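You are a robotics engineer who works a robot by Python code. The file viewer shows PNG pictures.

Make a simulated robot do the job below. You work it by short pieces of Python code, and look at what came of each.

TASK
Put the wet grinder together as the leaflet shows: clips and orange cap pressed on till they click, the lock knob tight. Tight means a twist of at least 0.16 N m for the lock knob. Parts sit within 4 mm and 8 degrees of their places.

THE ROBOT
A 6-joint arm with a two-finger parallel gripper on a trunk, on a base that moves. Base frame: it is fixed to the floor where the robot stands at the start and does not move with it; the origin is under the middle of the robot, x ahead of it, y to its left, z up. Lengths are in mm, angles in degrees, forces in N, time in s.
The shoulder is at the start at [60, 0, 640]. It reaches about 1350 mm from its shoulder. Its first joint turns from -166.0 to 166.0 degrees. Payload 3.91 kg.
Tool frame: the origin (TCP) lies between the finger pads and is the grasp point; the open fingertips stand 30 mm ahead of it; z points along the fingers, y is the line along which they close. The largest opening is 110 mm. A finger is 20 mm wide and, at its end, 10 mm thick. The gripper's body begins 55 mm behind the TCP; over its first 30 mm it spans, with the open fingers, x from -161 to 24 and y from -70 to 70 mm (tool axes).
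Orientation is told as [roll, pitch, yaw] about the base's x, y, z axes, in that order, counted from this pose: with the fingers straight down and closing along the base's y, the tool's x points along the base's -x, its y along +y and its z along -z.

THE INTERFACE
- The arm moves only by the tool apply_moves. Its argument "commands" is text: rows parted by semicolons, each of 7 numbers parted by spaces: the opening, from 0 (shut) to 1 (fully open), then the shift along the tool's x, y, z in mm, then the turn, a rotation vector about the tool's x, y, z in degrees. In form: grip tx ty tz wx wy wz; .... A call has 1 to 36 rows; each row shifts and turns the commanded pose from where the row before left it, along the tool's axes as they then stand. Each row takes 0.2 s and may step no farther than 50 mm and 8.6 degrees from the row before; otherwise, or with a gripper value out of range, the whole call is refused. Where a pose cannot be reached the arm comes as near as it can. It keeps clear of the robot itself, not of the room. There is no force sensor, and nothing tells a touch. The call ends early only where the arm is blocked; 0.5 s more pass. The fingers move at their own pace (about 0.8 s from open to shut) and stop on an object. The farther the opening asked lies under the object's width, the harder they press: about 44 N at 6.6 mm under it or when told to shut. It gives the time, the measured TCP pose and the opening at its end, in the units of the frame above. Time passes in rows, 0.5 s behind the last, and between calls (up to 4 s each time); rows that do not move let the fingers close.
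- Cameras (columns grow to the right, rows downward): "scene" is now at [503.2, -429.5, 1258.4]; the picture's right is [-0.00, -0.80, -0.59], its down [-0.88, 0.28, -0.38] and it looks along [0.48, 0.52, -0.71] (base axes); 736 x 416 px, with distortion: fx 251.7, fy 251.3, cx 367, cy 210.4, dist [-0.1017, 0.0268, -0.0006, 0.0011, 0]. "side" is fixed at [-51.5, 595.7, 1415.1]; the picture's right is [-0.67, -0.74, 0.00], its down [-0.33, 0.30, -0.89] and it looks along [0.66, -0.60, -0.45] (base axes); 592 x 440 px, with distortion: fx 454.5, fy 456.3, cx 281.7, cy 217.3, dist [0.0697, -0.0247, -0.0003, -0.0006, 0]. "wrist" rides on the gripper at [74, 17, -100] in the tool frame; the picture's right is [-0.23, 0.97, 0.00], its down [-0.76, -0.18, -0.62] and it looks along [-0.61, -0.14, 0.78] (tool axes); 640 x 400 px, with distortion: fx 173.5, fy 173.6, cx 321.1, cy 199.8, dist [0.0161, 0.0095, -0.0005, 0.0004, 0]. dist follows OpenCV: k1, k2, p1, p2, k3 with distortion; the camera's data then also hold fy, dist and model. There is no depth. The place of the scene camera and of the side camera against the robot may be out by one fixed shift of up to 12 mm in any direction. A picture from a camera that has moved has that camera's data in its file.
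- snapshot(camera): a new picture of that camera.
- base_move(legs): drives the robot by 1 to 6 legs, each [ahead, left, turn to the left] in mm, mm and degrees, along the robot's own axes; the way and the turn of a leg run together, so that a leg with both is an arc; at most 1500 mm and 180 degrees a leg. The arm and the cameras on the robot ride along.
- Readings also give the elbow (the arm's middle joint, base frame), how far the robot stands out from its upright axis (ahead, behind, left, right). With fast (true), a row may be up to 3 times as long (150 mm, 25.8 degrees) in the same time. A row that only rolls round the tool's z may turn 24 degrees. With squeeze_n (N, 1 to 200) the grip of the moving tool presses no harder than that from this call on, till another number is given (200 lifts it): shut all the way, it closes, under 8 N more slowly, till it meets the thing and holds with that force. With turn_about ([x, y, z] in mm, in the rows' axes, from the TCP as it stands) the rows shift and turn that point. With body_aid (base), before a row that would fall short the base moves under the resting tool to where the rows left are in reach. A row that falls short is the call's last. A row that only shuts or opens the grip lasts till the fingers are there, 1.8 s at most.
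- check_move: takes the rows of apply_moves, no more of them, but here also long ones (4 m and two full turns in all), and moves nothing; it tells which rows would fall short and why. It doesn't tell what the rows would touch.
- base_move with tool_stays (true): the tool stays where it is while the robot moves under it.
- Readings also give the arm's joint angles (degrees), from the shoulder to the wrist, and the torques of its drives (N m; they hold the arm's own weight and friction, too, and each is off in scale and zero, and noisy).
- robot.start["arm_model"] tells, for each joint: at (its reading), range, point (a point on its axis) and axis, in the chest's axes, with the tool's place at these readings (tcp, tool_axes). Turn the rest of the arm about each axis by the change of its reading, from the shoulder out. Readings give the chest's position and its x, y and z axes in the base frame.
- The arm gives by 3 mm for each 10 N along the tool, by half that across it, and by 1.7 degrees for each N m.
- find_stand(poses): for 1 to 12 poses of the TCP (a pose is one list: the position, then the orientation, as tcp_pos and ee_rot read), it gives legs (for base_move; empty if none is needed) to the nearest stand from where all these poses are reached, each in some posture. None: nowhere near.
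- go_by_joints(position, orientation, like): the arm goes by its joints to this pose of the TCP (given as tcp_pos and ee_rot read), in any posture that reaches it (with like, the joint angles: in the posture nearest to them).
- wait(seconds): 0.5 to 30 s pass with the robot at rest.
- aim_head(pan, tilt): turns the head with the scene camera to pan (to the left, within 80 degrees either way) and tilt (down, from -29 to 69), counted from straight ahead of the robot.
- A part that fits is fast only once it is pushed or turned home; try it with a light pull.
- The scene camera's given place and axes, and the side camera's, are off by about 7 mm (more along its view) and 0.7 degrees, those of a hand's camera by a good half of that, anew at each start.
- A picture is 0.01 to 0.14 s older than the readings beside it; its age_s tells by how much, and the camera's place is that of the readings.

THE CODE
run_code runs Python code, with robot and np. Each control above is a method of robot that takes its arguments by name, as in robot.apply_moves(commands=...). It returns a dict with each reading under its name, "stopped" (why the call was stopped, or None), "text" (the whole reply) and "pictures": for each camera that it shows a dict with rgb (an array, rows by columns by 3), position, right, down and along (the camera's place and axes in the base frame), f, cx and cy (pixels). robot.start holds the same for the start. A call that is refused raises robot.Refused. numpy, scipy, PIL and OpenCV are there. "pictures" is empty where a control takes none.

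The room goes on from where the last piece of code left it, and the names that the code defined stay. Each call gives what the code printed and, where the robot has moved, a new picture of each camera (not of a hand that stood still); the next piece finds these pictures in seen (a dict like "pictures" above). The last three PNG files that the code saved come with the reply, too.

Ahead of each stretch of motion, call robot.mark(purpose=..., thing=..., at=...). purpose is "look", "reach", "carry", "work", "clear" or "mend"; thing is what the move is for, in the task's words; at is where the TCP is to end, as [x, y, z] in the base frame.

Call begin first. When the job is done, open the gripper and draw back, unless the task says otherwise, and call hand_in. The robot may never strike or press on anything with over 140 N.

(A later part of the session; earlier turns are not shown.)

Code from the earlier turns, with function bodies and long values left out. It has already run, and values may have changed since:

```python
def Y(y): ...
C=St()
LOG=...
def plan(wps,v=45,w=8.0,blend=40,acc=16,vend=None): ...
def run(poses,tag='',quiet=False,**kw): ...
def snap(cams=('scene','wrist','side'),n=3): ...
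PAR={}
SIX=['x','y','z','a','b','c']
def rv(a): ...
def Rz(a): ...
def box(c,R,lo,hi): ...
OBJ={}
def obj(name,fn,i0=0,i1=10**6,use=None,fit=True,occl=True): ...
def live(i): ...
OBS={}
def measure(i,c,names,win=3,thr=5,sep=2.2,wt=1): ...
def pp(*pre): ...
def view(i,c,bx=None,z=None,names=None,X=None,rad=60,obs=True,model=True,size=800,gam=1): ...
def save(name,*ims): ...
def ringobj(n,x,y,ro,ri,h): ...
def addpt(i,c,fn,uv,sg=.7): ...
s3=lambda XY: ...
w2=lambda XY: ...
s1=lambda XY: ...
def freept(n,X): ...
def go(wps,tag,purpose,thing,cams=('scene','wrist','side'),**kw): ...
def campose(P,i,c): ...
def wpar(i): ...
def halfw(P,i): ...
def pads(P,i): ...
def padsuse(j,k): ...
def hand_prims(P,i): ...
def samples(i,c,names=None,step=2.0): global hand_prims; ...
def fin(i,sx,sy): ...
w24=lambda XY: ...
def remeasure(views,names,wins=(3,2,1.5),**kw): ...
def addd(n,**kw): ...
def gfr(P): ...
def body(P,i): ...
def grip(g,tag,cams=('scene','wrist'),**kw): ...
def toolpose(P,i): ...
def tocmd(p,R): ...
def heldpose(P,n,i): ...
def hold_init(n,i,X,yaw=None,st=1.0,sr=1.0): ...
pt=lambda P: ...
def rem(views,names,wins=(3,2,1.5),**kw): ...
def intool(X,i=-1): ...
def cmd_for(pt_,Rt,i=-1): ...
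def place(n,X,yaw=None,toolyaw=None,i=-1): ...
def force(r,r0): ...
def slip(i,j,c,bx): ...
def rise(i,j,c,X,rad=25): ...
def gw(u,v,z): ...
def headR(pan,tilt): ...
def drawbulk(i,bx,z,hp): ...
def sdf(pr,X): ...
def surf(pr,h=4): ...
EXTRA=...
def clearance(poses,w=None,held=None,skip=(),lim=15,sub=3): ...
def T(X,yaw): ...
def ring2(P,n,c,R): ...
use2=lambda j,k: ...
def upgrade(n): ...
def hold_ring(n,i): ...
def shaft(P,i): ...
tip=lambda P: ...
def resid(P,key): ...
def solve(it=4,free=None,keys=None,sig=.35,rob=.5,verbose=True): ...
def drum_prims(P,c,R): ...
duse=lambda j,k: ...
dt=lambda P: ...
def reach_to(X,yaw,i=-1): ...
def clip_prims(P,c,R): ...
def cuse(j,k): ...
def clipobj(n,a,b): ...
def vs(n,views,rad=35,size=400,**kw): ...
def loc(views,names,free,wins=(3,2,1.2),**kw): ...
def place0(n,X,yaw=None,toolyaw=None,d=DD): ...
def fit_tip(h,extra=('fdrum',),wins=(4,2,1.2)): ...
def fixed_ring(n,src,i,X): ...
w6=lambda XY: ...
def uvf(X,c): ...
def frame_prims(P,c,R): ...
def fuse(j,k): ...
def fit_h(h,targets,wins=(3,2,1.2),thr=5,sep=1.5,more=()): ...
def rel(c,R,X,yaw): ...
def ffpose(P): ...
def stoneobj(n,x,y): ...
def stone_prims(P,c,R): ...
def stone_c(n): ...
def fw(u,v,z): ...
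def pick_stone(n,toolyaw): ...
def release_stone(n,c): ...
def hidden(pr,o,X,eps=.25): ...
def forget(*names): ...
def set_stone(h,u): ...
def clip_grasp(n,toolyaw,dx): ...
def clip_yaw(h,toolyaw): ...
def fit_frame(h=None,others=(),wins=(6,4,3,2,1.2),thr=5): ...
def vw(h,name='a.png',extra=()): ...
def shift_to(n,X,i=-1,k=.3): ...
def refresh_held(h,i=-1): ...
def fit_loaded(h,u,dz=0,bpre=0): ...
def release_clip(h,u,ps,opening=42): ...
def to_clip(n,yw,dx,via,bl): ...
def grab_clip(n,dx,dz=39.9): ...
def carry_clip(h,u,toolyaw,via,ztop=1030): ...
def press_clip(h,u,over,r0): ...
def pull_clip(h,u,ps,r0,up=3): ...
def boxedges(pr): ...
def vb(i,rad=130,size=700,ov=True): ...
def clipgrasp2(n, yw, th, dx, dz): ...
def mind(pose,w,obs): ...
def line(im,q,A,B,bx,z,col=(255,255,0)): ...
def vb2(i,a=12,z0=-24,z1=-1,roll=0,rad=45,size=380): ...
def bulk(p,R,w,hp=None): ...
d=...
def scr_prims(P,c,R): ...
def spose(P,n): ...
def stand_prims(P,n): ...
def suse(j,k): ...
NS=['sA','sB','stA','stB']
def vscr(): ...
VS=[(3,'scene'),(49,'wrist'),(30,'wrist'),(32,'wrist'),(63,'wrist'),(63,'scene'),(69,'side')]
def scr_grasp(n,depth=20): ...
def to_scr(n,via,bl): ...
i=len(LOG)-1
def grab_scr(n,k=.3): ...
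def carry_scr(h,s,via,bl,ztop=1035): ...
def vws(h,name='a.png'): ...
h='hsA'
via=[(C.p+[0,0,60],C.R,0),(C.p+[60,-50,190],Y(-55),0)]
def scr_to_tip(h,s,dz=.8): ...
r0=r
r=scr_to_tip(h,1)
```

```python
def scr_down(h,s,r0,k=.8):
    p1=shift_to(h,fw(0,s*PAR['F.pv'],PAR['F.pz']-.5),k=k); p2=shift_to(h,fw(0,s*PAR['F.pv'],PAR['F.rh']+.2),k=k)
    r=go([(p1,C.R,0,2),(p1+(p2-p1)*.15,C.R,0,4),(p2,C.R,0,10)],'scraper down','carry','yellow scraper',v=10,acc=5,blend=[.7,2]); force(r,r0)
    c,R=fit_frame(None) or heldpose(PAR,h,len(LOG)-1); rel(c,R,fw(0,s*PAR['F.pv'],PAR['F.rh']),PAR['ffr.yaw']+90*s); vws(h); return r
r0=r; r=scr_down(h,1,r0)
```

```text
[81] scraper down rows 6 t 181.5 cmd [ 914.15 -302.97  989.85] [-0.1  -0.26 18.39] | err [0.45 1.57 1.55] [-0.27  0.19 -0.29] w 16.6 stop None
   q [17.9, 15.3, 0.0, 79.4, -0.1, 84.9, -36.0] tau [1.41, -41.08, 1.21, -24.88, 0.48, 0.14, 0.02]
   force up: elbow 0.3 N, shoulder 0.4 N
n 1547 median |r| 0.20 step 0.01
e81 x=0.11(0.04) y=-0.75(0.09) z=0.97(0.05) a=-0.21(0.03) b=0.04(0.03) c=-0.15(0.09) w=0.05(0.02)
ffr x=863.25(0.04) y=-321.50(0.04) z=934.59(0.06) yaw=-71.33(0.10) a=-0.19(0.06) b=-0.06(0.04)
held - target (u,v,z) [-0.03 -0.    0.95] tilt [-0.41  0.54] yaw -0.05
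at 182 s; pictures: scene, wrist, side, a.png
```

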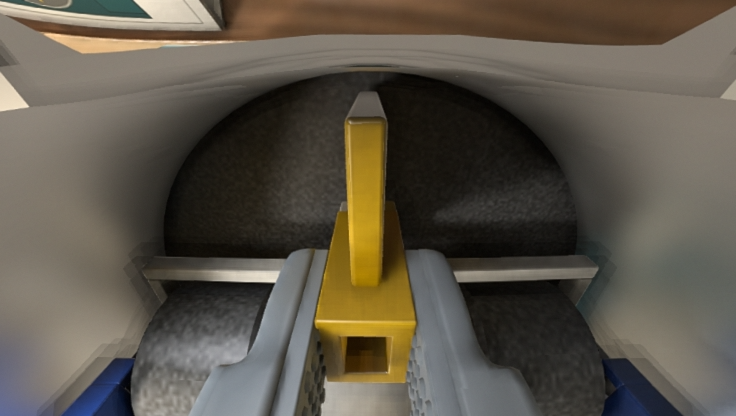

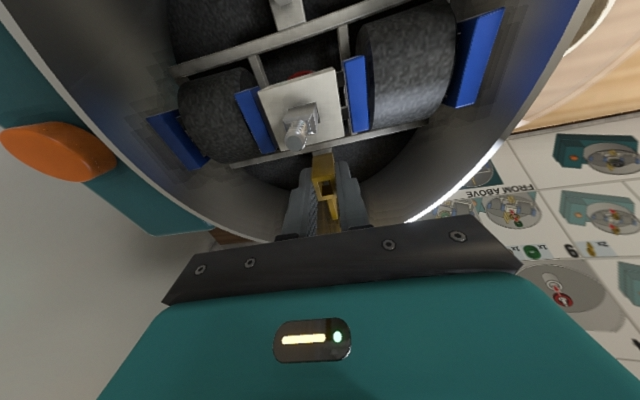

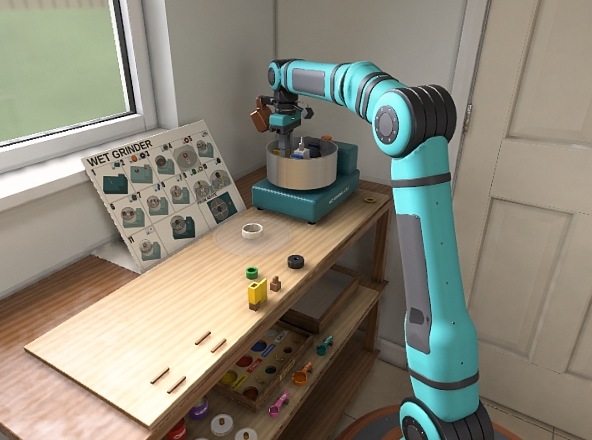

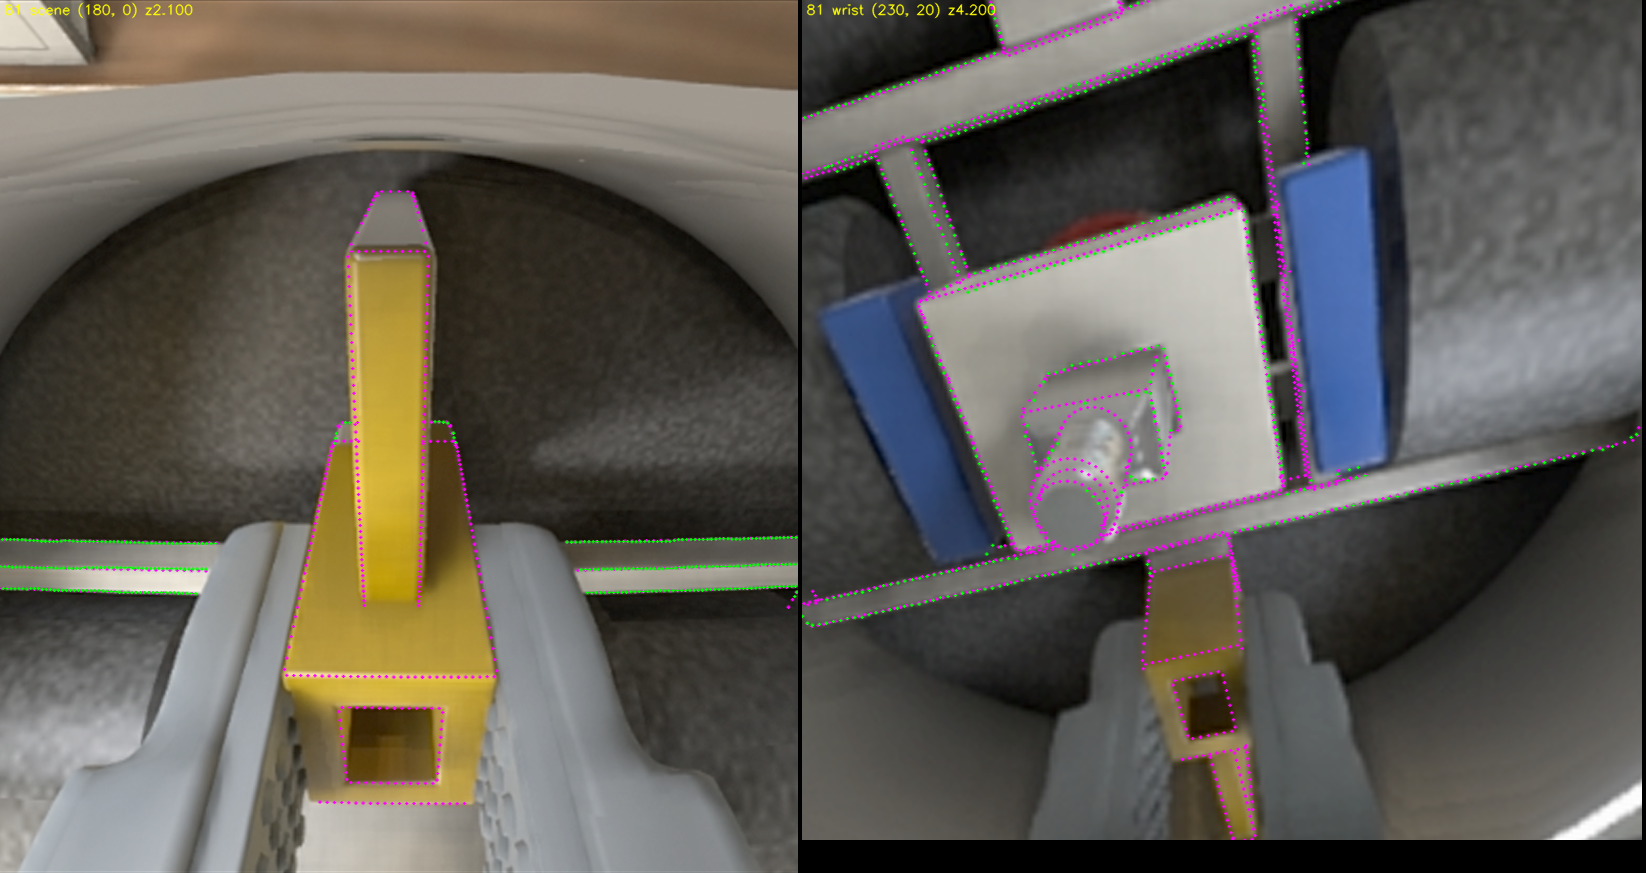

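```python
def scr_release(h,s,dz=.7):
    pn=C.p-[0,0,dz]; robot.mark(purpose='clear',thing='yellow scraper',at=[float(x) for x in pn])
    r=run([(pn,C.R,0),(pn,C.R,30/110)],'scraper released'); snap(); i=len(LOG)-1
    OBJ[h]['i1']=i-1; f='f'+h[1:]; addd(f,u=(0,1),v=(s*PAR['F.pv'],1),z=(PAR['F.rh'],1),c=(90*s,2),a=(0,1),b=(0,1))
    def fn(P,k):
        c,R=ffpose(P); return scr_prims(P,c+R@np.array([P[f+'.u'],P[f+'.v'],P[f+'.z']]),R@rv([P[f+'.a'],P[f+'.b'],0])@Rz(P[f+'.c']))
    obj(f,fn,i0=i,use=suse); fit_frame(None)
    loc([(i,'scene'),(i,'wrist')],[f],[f],wins=(6,4,2,1.2),sep=1.5); pp(f); vws(f,'b.png')
scr_release(h,1)
EXTRA['pegA']=[box([PAR['sA.x'],PAR['sA.y'],PAR['board.z']],Rz(PAR['sA.yaw']),[-7,-5,0],[7,5,45])]
gp,yw=scr_grasp('sB')
via=[(C.p+[0,0,75],C.R,32/110),(*T([810,-175,1070],-10),34/110)]
r=to_scr('sB',via,[30,90,45])
```

```text
[82] scraper released rows 2 t 182.5 cmd [ 914.15 -302.97  989.15] [-0.1  -0.26 18.39] | err [0.55 2.07 1.45] [-0.18  0.22 -0.29] w 29.9 stop None
   q [17.9, 15.3, 0.0, 79.5, 0.0, 84.9, -36.0] tau [1.75, -40.11, 0.78, -24.4, 0.41, 0.04, 0.13]
n 1615 median |r| 0.22 step 0.01
e82 x=0.12(0.04) y=-0.43(0.09) z=0.74(0.05) a=-0.12(0.03) b=-0.01(0.03) c=-0.17(0.09) w=-0.08(0.02)
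ffr x=863.03(0.04) y=-321.64(0.04) z=934.70(0.05) yaw=-71.31(0.10) a=-0.50(0.06) b=-0.11(0.04)
n 491 median |r| 0.29 step 0.05
fsA u=0.02(0.05) v=53.80(0.03) z=8.20(0.02) c=90.02(0.05) a=-2.00(0.05) b=-0.14(0.08)
clearance (20 rows): finger-fsA 5.1@0; finger-sB 8.0@18; finger-ffr 10.1@0
[83] at sB rows 20 t 187.6 cmd [557.46 112.76 877.55] [  0.17  -0.09 -74.74] | err [2.04 0.44 3.05] [-0.05  0.17  0.04] w 33.8 stop None
   q [-27.0, -16.8, 0.0, 125.9, -0.2, 70.7, 101.9] tau [1.02, -8.29, 0.4, -24.31, 0.51, 0.24, -0.02]
n 813 median |r| 0.35 step 0.01
e83 x=1.49(0.02) y=-0.37(0.02) z=-0.11(0.02) a=-0.07(0.04) b=-0.47(0.04) c=-0.52(0.04) w=-0.02(0.02)
sleeve bottom in tool [ 0.84 -1.52 48.59]
at 188 s; pictures: scene, wrist, side, b.png, a.png
```

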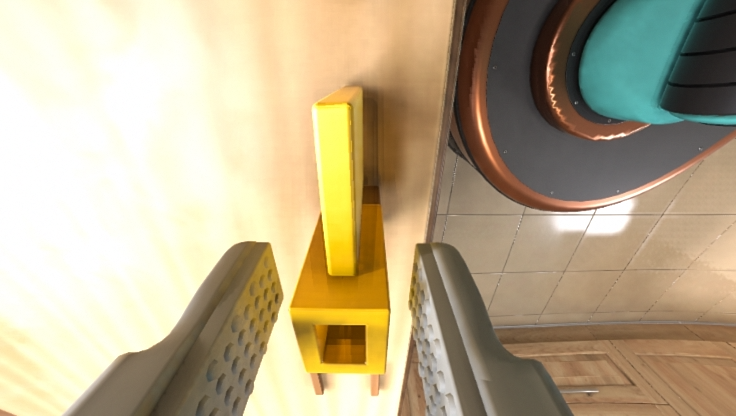

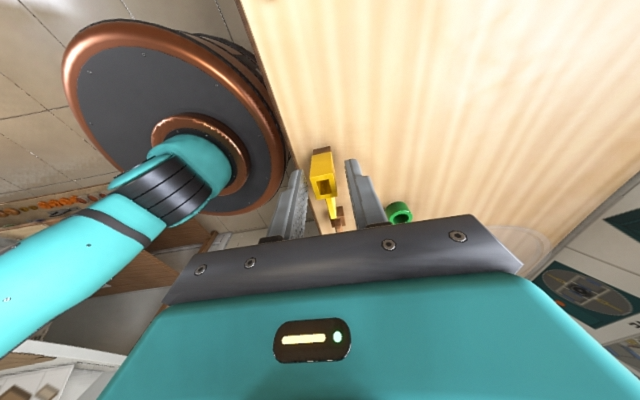

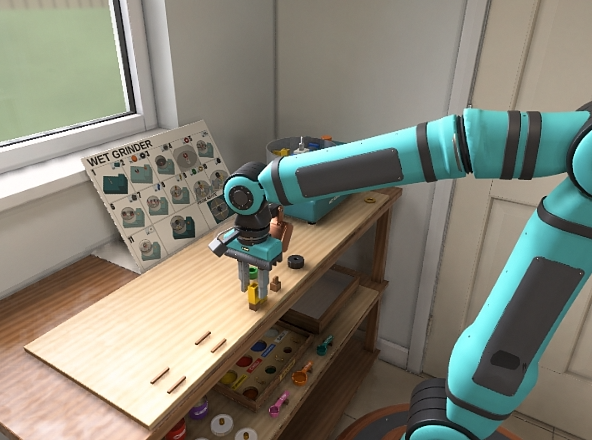

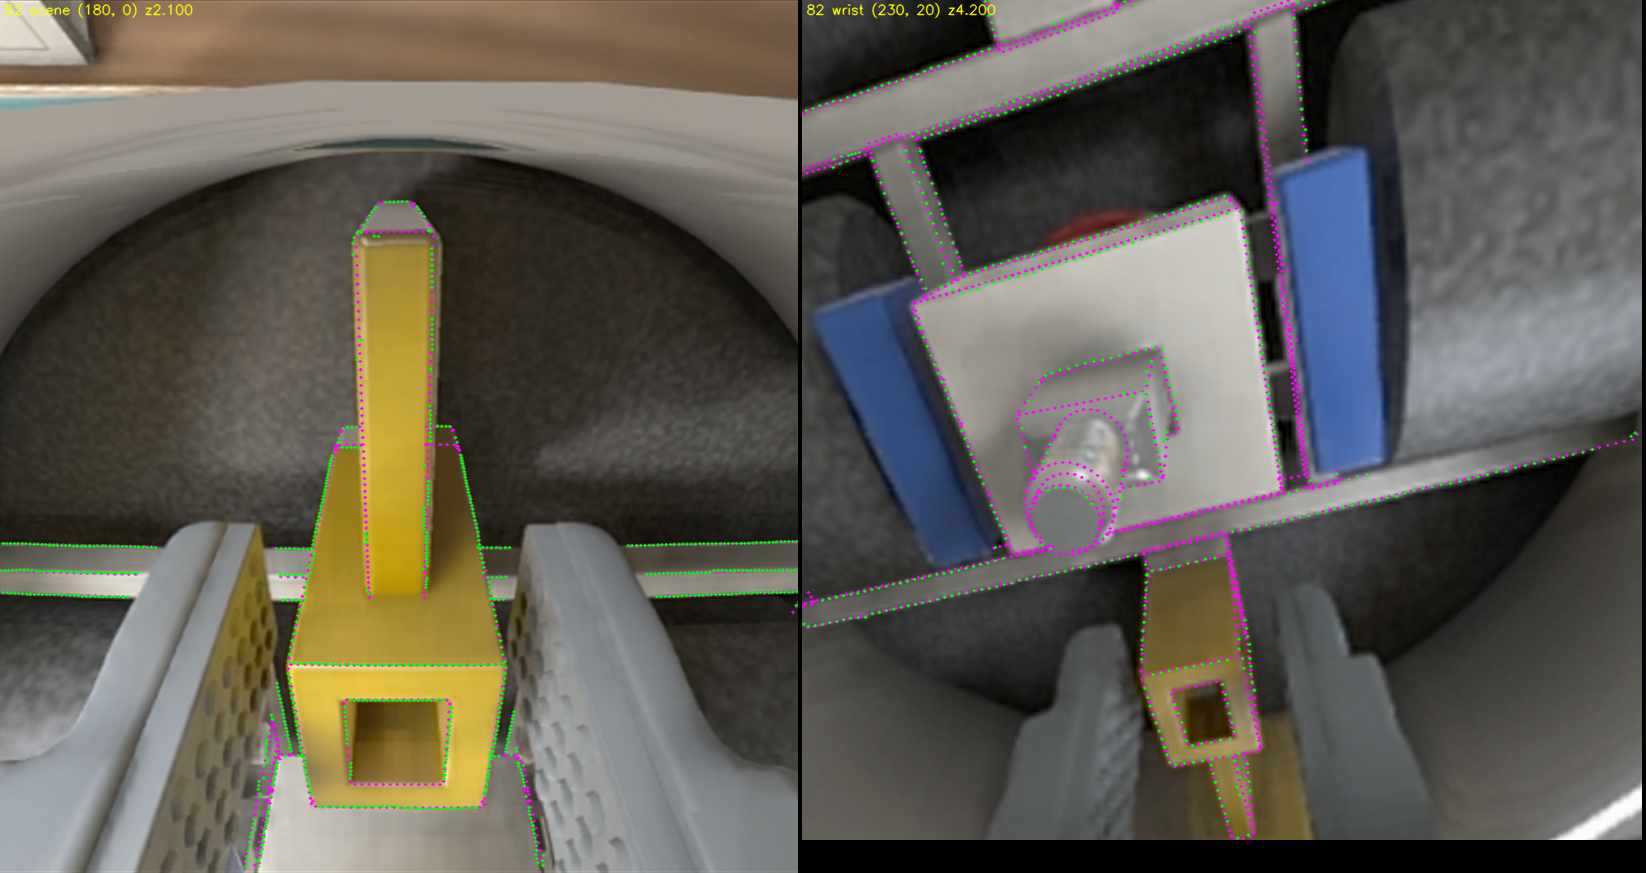

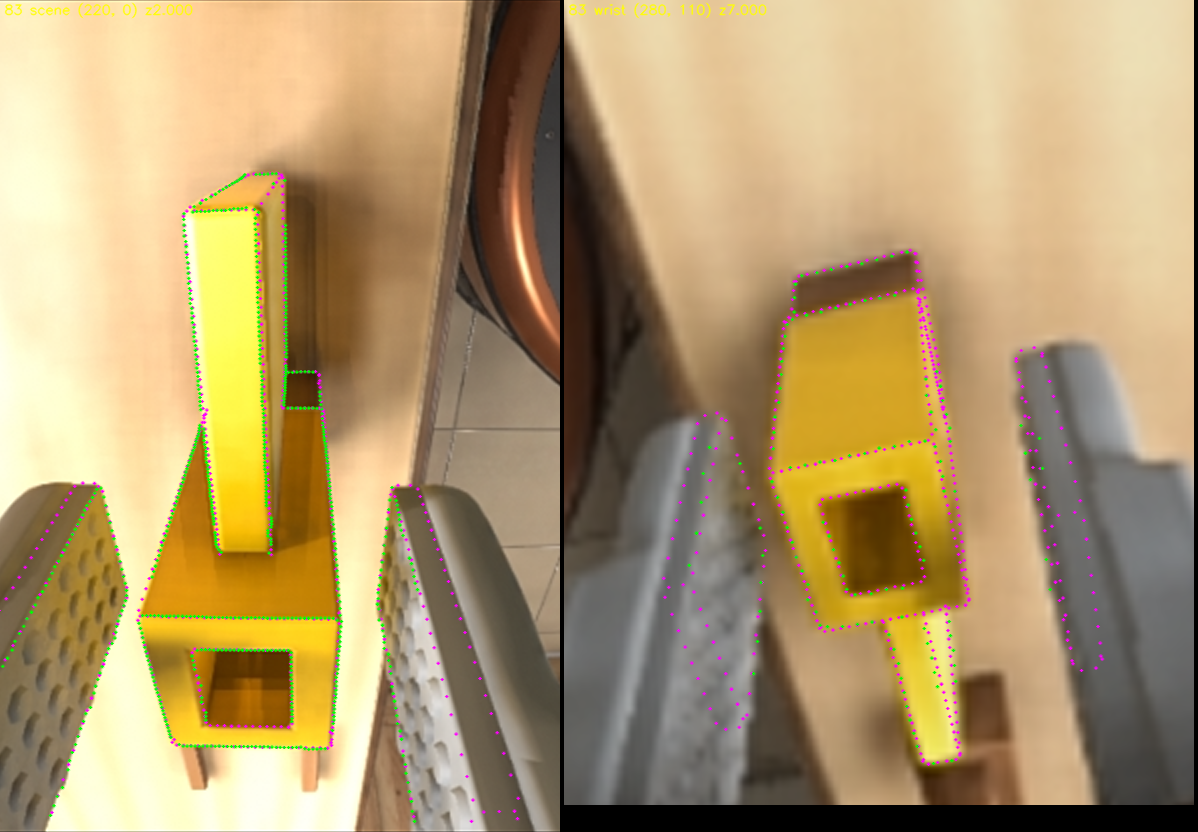

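```python
r=grab_scr('sB',k=.8)
h='hsB'
via=[(C.p+[0,0,60],C.R,0),(C.p+[55,-90,185],Y(-97),0)]
r=carry_scr(h,-1,via,[22,90,24])
```

```text
[84] sB gripped rows 3 t 188.4 cmd [556.28 112.44 876.75] [  0.17  -0.09 -74.74] | err [1.62 0.26 3.45] [-0.05  0.17  0.04] w 16.7 stop None
   q [-27.0, -16.9, 0.0, 125.9, -0.2, 70.8, 101.9] tau [1.31, -6.47, 1.24, -23.12, 0.36, 0.41, 0.08]
n 595 median |r| 0.28 step 0.00
hsB x=1.13(0.03) y=-0.20(0.03) z=48.40(0.02) a=0.33(0.04) b=0.32(0.05) c=0.69(0.05)
clearance (19 rows): held-stB 0.7@0; held-board 2.3@0; held-ffr 4.7@18; held-fdrum 5.7@16
[85] scraper over post rows 19 t 193.2 cmd [ 810.65 -338.99 1026.51] [   0.1    -0.15 -161.31] | err [1.55 0.89 0.59] [0.21 0.33 0.  ] w 16.7 stop None
   q [23.6, 7.2, 0.0, 86.2, -0.1, 86.7, 137.9] tau [0.65, -32.19, 0.34, -25.82, 0.28, 0.27, 0.12]
n 2113 median |r| 0.22 step 0.01
e85 x=1.35(0.05) y=-1.44(0.09) z=-0.35(0.03) a=0.03(0.02) b=0.06(0.04) c=-0.01(0.09) w=-0.01(0.02)
ffr x=863.13(0.05) y=-321.51(0.04) z=934.80(0.06) yaw=-71.30(0.10) a=-0.40(0.09) b=-0.04(0.04)
hsB x=0.77(0.03) y=-0.20(0.03) z=48.20(0.03) a=0.37(0.04) b=-0.04(0.05) c=0.29(0.05)
held - target (u,v,z) [-0.16  1.52  5.86] tilt [-0.41  0.42] yaw 0.27
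at 193 s; pictures: scene, wrist, side, b.png, a.png
```

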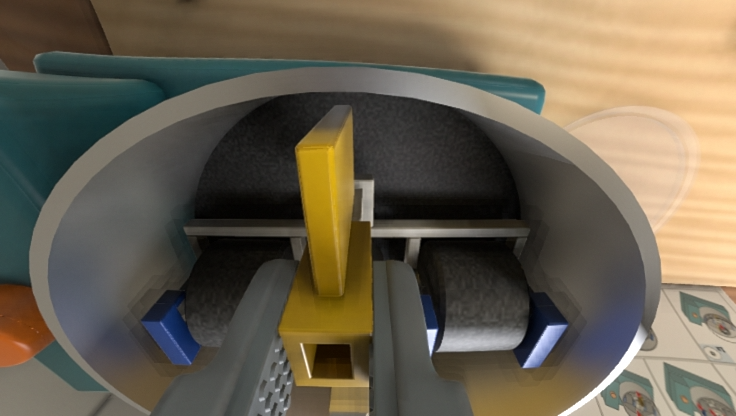

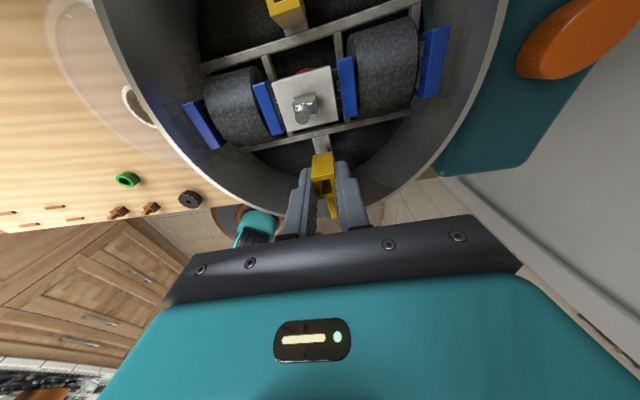

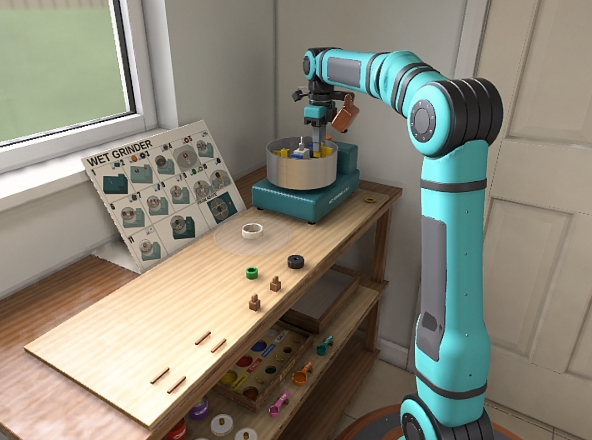

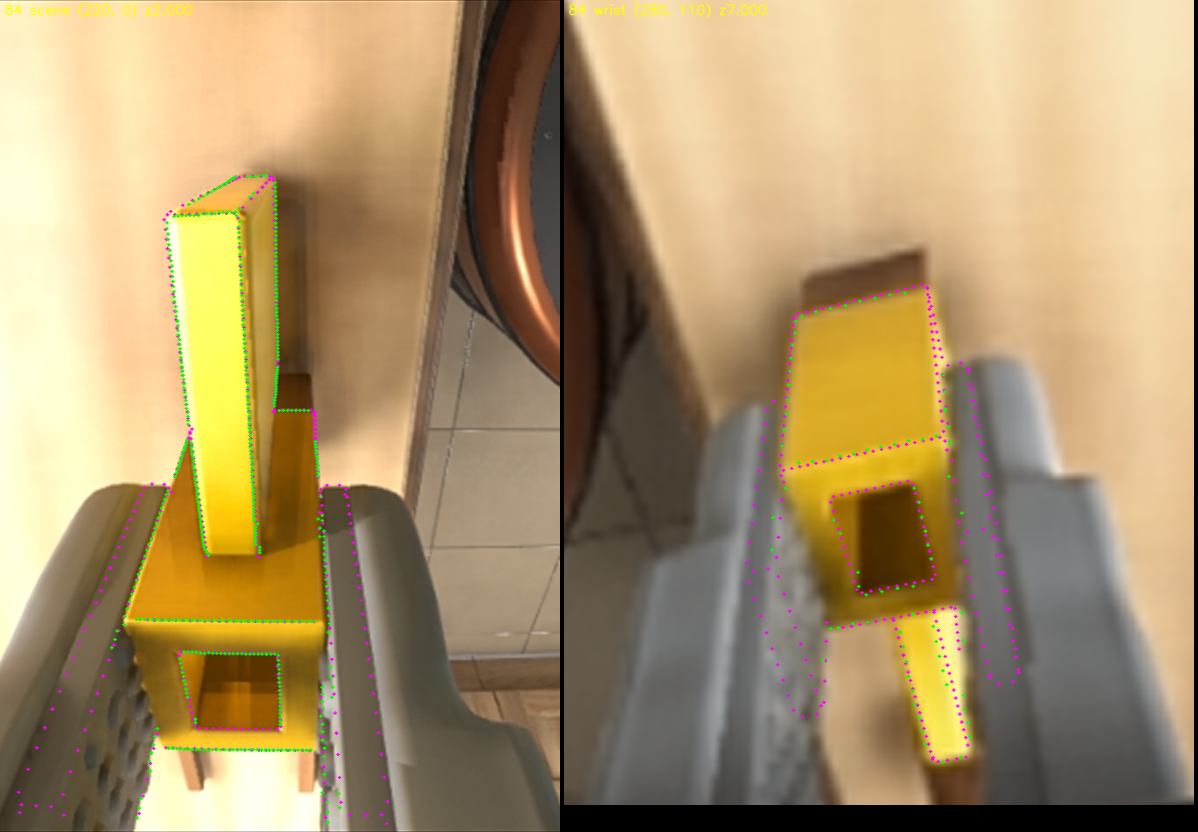

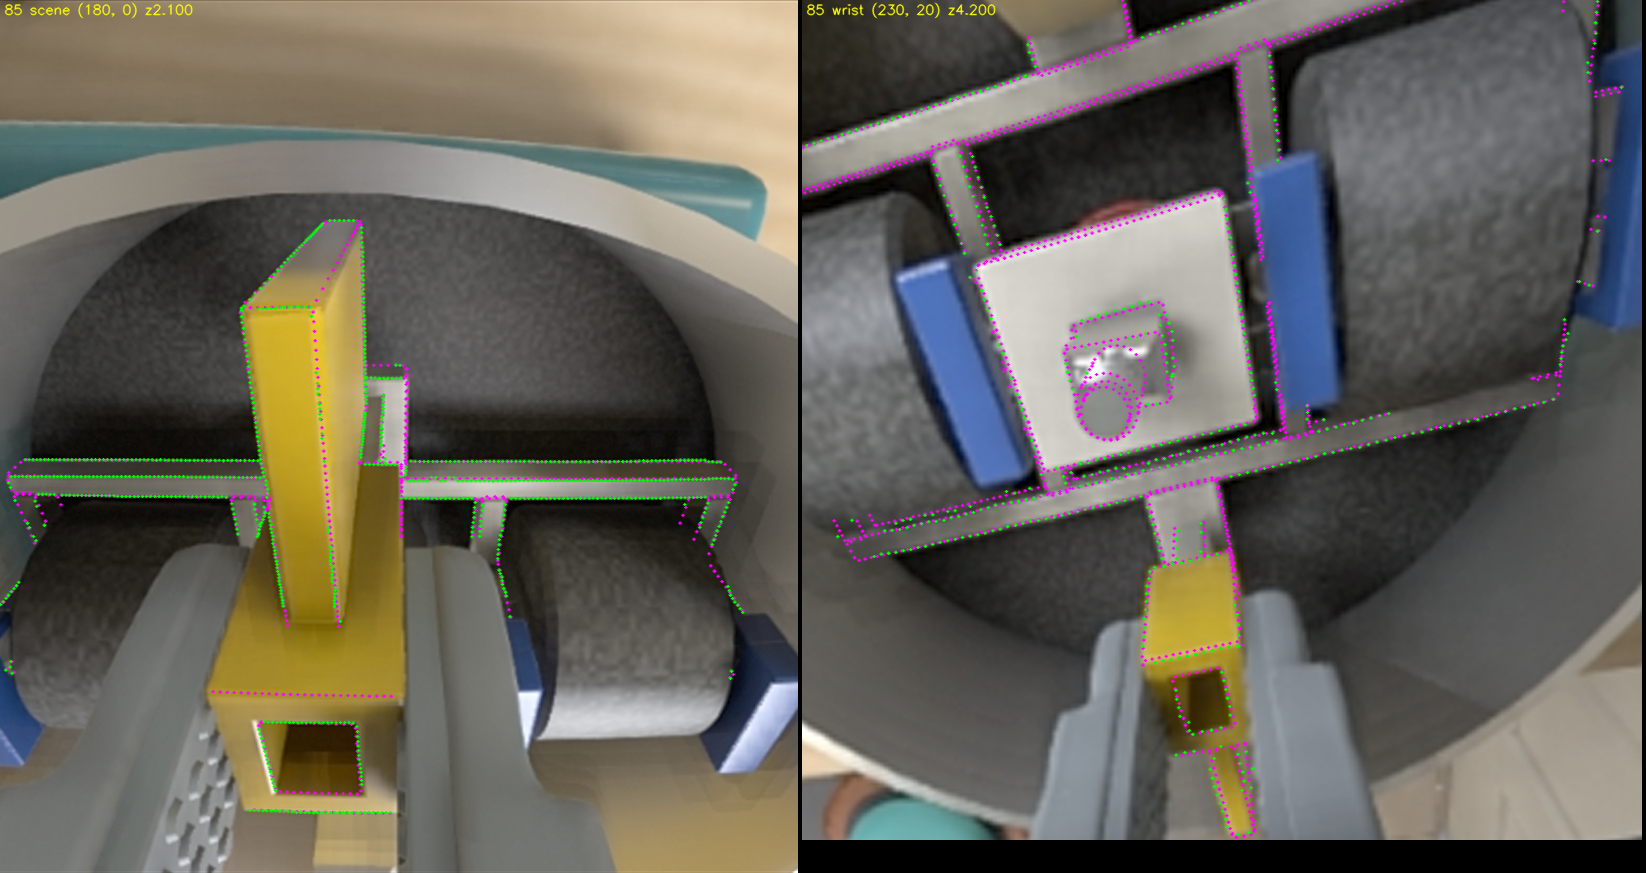

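```python
r0=r; s_=-1
tg=fw(0,s_*PAR['F.pv'],PAR['F.pz']); p1=shift_to(h,tg+[0,0,1.5],k=.8); p2=shift_to(h,tg+[0,0,-4.5],k=.8)
r=go([(p1,C.R,0,4),(p2,C.R,0,4)],'scraper on post','carry','yellow scraper',v=5,acc=5,blend=1); force(r,r0)
c,R=fit_frame(None) or heldpose(PAR,h,len(LOG)-1); rel(c,R,fw(0,s_*PAR['F.pv'],PAR['F.pz']),PAR['ffr.yaw']+90*s_)
d=c-fw(0,s_*PAR['F.pv'],PAR['F.pz']); assert d[2]<-3 and np.hypot(*d[:2])<1
p2=shift_to(h,fw(0,s_*PAR['F.pv'],PAR['F.rh']+.1),k=.7)
r=go([(p2,C.R,0,10)],'scraper down','carry','yellow scraper',v=10,acc=5); force(r,r0)
c,R=fit_frame(None) or heldpose(PAR,h,len(LOG)-1); rel(c,R,fw(0,s_*PAR['F.pv'],PAR['F.rh']),PAR['ffr.yaw']+90*s_); vws(h)
```

```text
[86] scraper on post rows 4 t 194.4 cmd [ 810.3  -337.89 1016.08] [   0.1    -0.15 -161.31] | err [1.7  0.69 2.62] [0.21 0.33 0.  ] w 16.7 stop None
   q [23.4, 7.0, 0.0, 87.4, -0.1, 85.7, 138.0] tau [1.15, -31.97, 0.32, -24.77, 0.28, 0.41, 0.13]
   force up: elbow 1.9 N, shoulder 0.3 N
n 1651 median |r| 0.22 step 0.00
e86 x=0.54(0.03) y=-0.22(0.09) z=0.98(0.03) a=0.05(0.02) b=0.07(0.04) c=0.02(0.09) w=-0.03(0.02)
ffr x=863.14(0.05) y=-321.52(0.04) z=934.77(0.05) yaw=-71.29(0.10) a=-0.46(0.08) b=-0.06(0.04)
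held - target (u,v,z) [ 0.26 -1.07 -3.27] tilt [-0.41  0.44] yaw 0.30
Traceback (most recent call last):
  File "code104", line 5, in <module>
    d=c-fw(0,s_*PAR['F.pv'],PAR['F.pz']); assert d[2]<-3 and np.hypot(*d[:2])<1
                                                 ^^^^^^^^^^^^^^^^^^^^^^^^^^^^^^
AssertionError
at 194 s; pictures: scene, wrist, side
```

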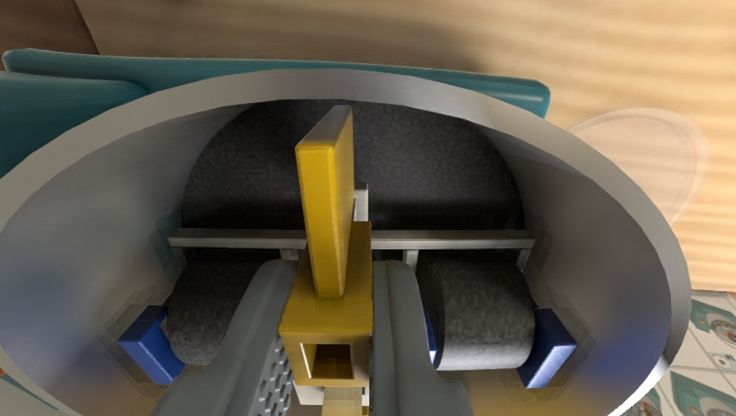

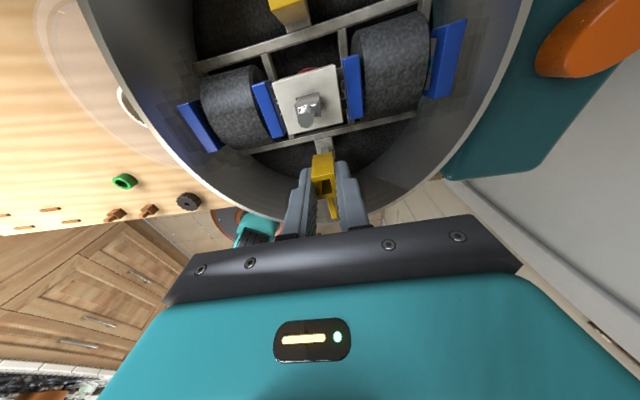

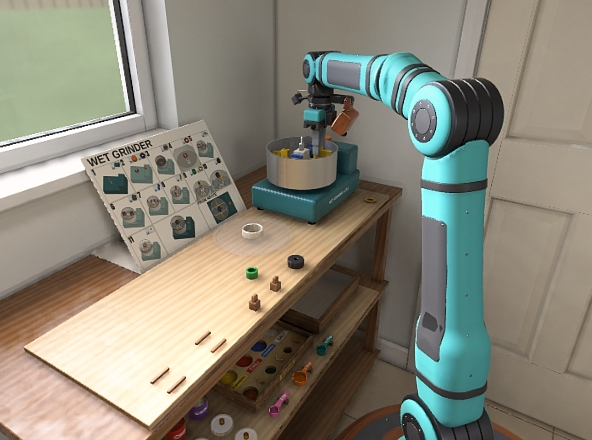

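```python
p1=shift_to(h,fw(0,s_*PAR['F.pv'],PAR['F.pz']-6),k=.7); p2=shift_to(h,fw(0,s_*PAR['F.pv'],PAR['F.rh']+.1),k=.7)
r=go([(p1,C.R,0,4),(p2,C.R,0,10)],'scraper down','carry','yellow scraper',v=10,acc=5,blend=1.5); force(r,r0)
c,R=fit_frame(None) or heldpose(PAR,h,len(LOG)-1); rel(c,R,fw(0,s_*PAR['F.pv'],PAR['F.rh']),PAR['ffr.yaw']+90*s_); vws(h)
```

```text
[87] scraper down rows 5 t 195.7 cmd [ 810.93 -339.01  990.55] [   0.1    -0.15 -161.31] | err [0.17 0.71 1.65] [ 0.33  0.27 -0.1 ] w 16.7 stop None
   q [23.6, 7.2, 0.0, 89.9, -0.1, 83.1, 137.9] tau [1.47, -32.79, 0.63, -25.03, 0.44, 0.19, 0.09]
   force up: elbow 1.4 N, shoulder -0.9 N
n 1551 median |r| 0.21 step 0.01
e87 x=0.28(0.03) y=-0.58(0.10) z=0.80(0.05) a=0.08(0.03) b=-0.07(0.04) c=-0.08(0.09) w=0.00(0.02)
ffr x=863.00(0.05) y=-321.57(0.04) z=934.61(0.05) yaw=-71.31(0.10) a=-0.50(0.06) b=-0.07(0.04)
held - target (u,v,z) [-0.03  0.4   0.34] tilt [-0.27  0.42] yaw 0.21
at 196 s; pictures: scene, wrist, side, a.png
```

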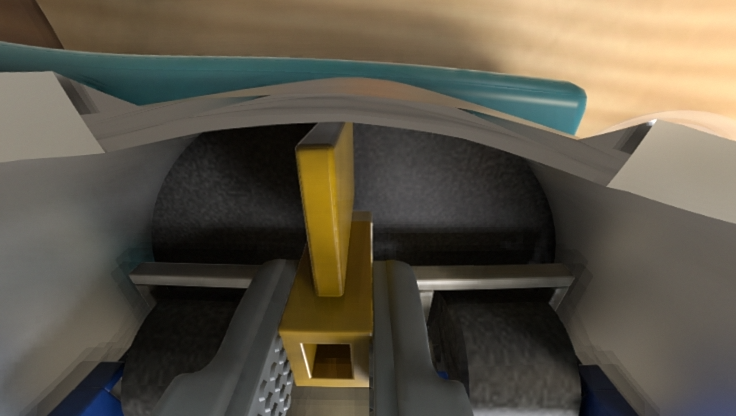

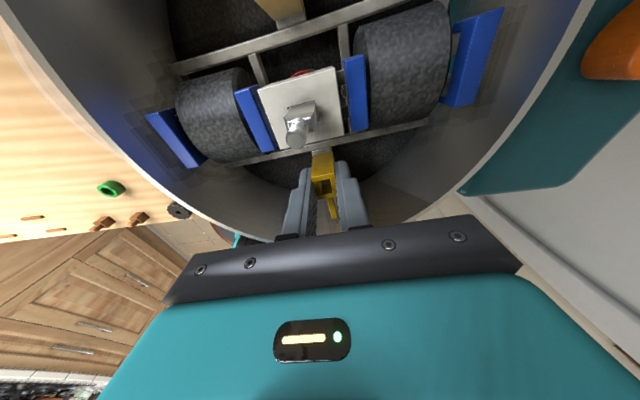

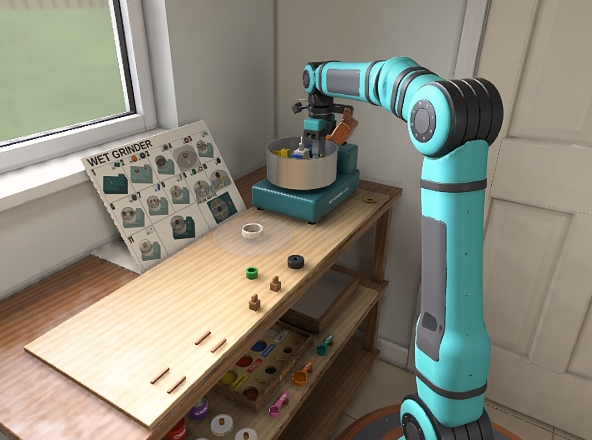

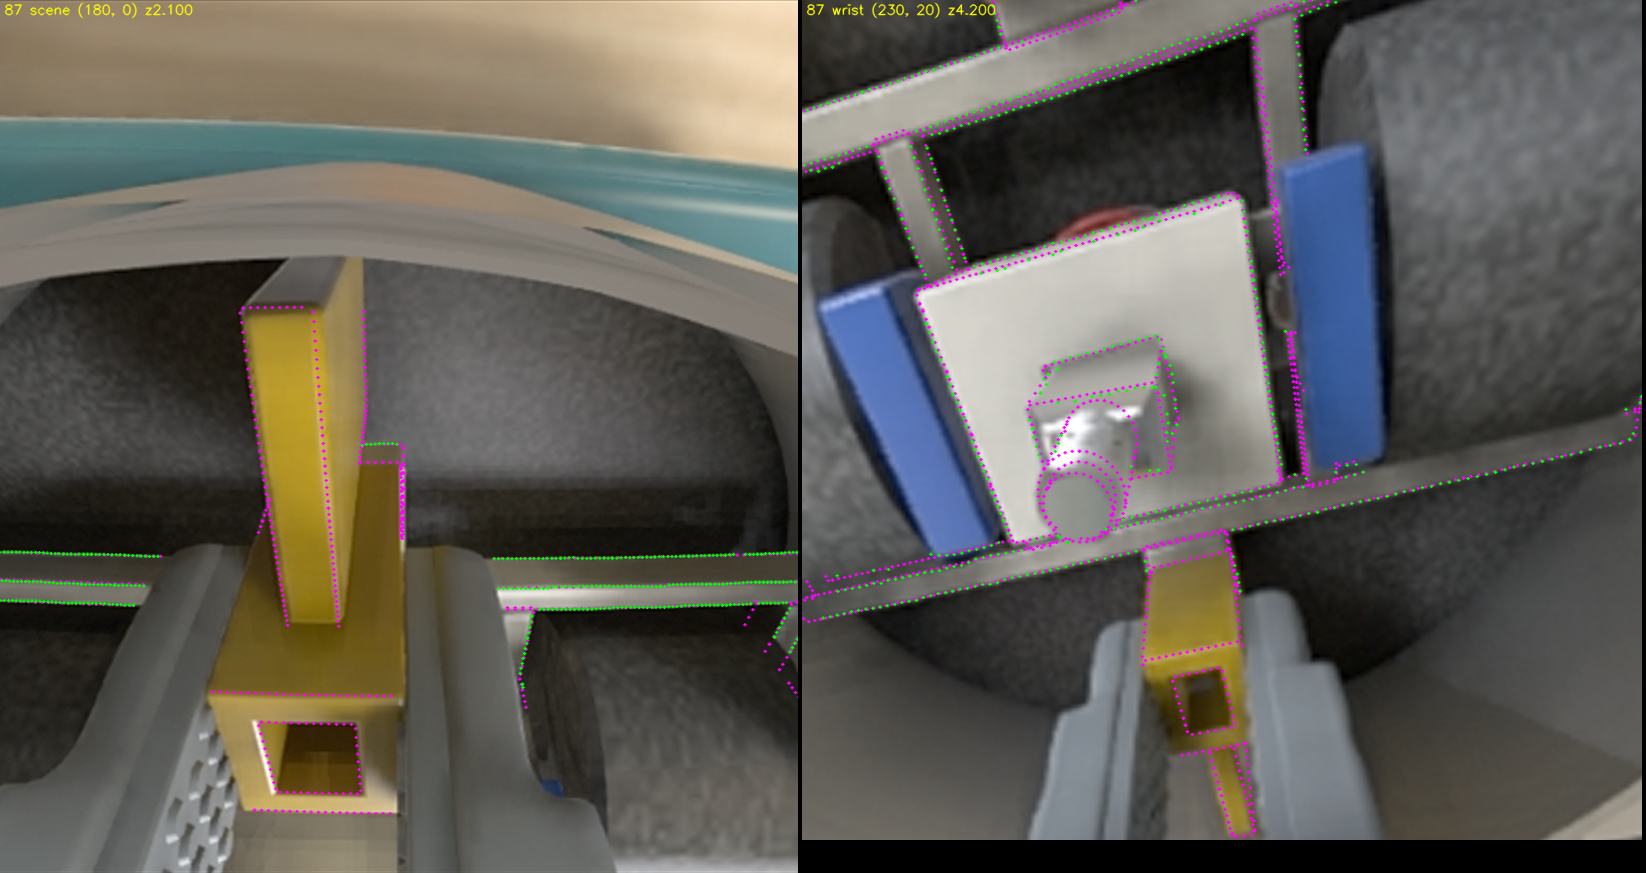

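```python
pn=C.p; robot.mark(purpose='clear',thing='yellow scraper',at=[float(x) for x in pn])
r=run([(pn,C.R,30/110)],'scraper released'); snap(); i=len(LOG)-1; s=-1
OBJ[h]['i1']=i-1; f='fsB'; addd(f,u=(0,1),v=(s*PAR['F.pv'],1),z=(PAR['F.rh'],1),c=(90*s,2),a=(1,1),b=(0,1))
def fnB(P,k):
    c,R=ffpose(P); f='fsB'; return scr_prims(P,c+R@np.array([P[f+'.u'],P[f+'.v'],P[f+'.z']]),R@rv([P[f+'.a'],P[f+'.b'],0])@Rz(P[f+'.c']))
obj(f,fnB,i0=i,use=suse); fit_frame(None)
loc([(i,'scene'),(i,'wrist')],[f],[f],wins=(6,4,2,1.2),sep=1.5); pp(f); vws(f,'b.png')
EXTRA['pegB']=[box([PAR['sB.x'],PAR['sB.y'],PAR['board.z']],Rz(PAR['sB.yaw']),[-7,-5,0],[7,5,45])]
pp('gold','green')
loc([(70,'scene'),(70,'wrist'),(71,'scene'),(71,'wrist'),(4,'wrist'),(4,'scene'),(7,'wrist')],['gold'],['gold'],wins=(6,4,2,1.2),sep=1.2)
loc([(77,'scene'),(77,'wrist'),(78,'scene'),(83,'wrist')],['green'],['green'],wins=(6,4,2,1.2),sep=1.2)
pp('gold','green')
save('a.png',view(70,'scene',(0,160,130,290),z=5,names=['gold'],gam=.7),view(70,'wrist',(405,125,485,195),z=9,names=['gold'],gam=.7))
save('c.png',view(77,'scene',(70,120,220,240),z=5,names=['green']),view(77,'wrist',(375,130,435,185),z=11,names=['green']))
```

```text
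[88] scraper released rows 1 t 196.5 cmd [ 810.93 -339.01  990.55] [   0.1    -0.15 -161.31] | err [0.57 2.41 2.75] [-0.08  0.24 -0.09] w 29.9 stop None
   q [23.4, 7.1, 0.0, 90.0, -0.3, 82.9, 138.0] tau [1.69, -31.88, 0.46, -25.18, 0.42, 0.4, 0.05]
n 1582 median |r| 0.24 step 0.02
e88 x=0.29(0.03) y=-0.05(0.10) z=0.75(0.05) a=-0.21(0.03) b=-0.16(0.04) c=-0.04(0.09) w=-0.10(0.02)
ffr x=863.10(0.05) y=-321.51(0.04) z=934.58(0.06) yaw=-71.38(0.10) a=-0.02(0.06) b=-0.10(0.04)
n 475 median |r| 0.38 step 0.05
fsB u=0.58(0.04) v=-53.92(0.09) z=8.00(0.03) c=-90.51(0.06) a=1.50(0.11) b=0.15(0.05)
gold x=734.82(0.28) y=-505.88(0.42) ro=17.79(0.24) ri=9.06(0.33) h=4.11(0.17) do=0.21(0.28) di=-0.09(0.35)
green x=653.99(0.21) y=42.84(0.19) ro=13.69(0.05) ri=9.09(0.15) h=17.27(0.06) do=0.16(0.06) di=-0.16(0.15)
n 513 median |r| 0.46 step 0.03
n 1353 median |r| 0.26 step 0.01
gold x=734.65(0.07) y=-505.50(0.08) ro=17.80(0.09) ri=9.28(0.15) h=4.27(0.05) do=-0.04(0.10) di=-0.15(0.16)
green x=654.12(0.02) y=42.86(0.02) ro=13.70(0.02) ri=9.18(0.14) h=17.41(0.02) do=0.15(0.03) di=-0.20(0.14)
at 196 s; pictures: scene, wrist, side, b.png, a.png, c.png
```

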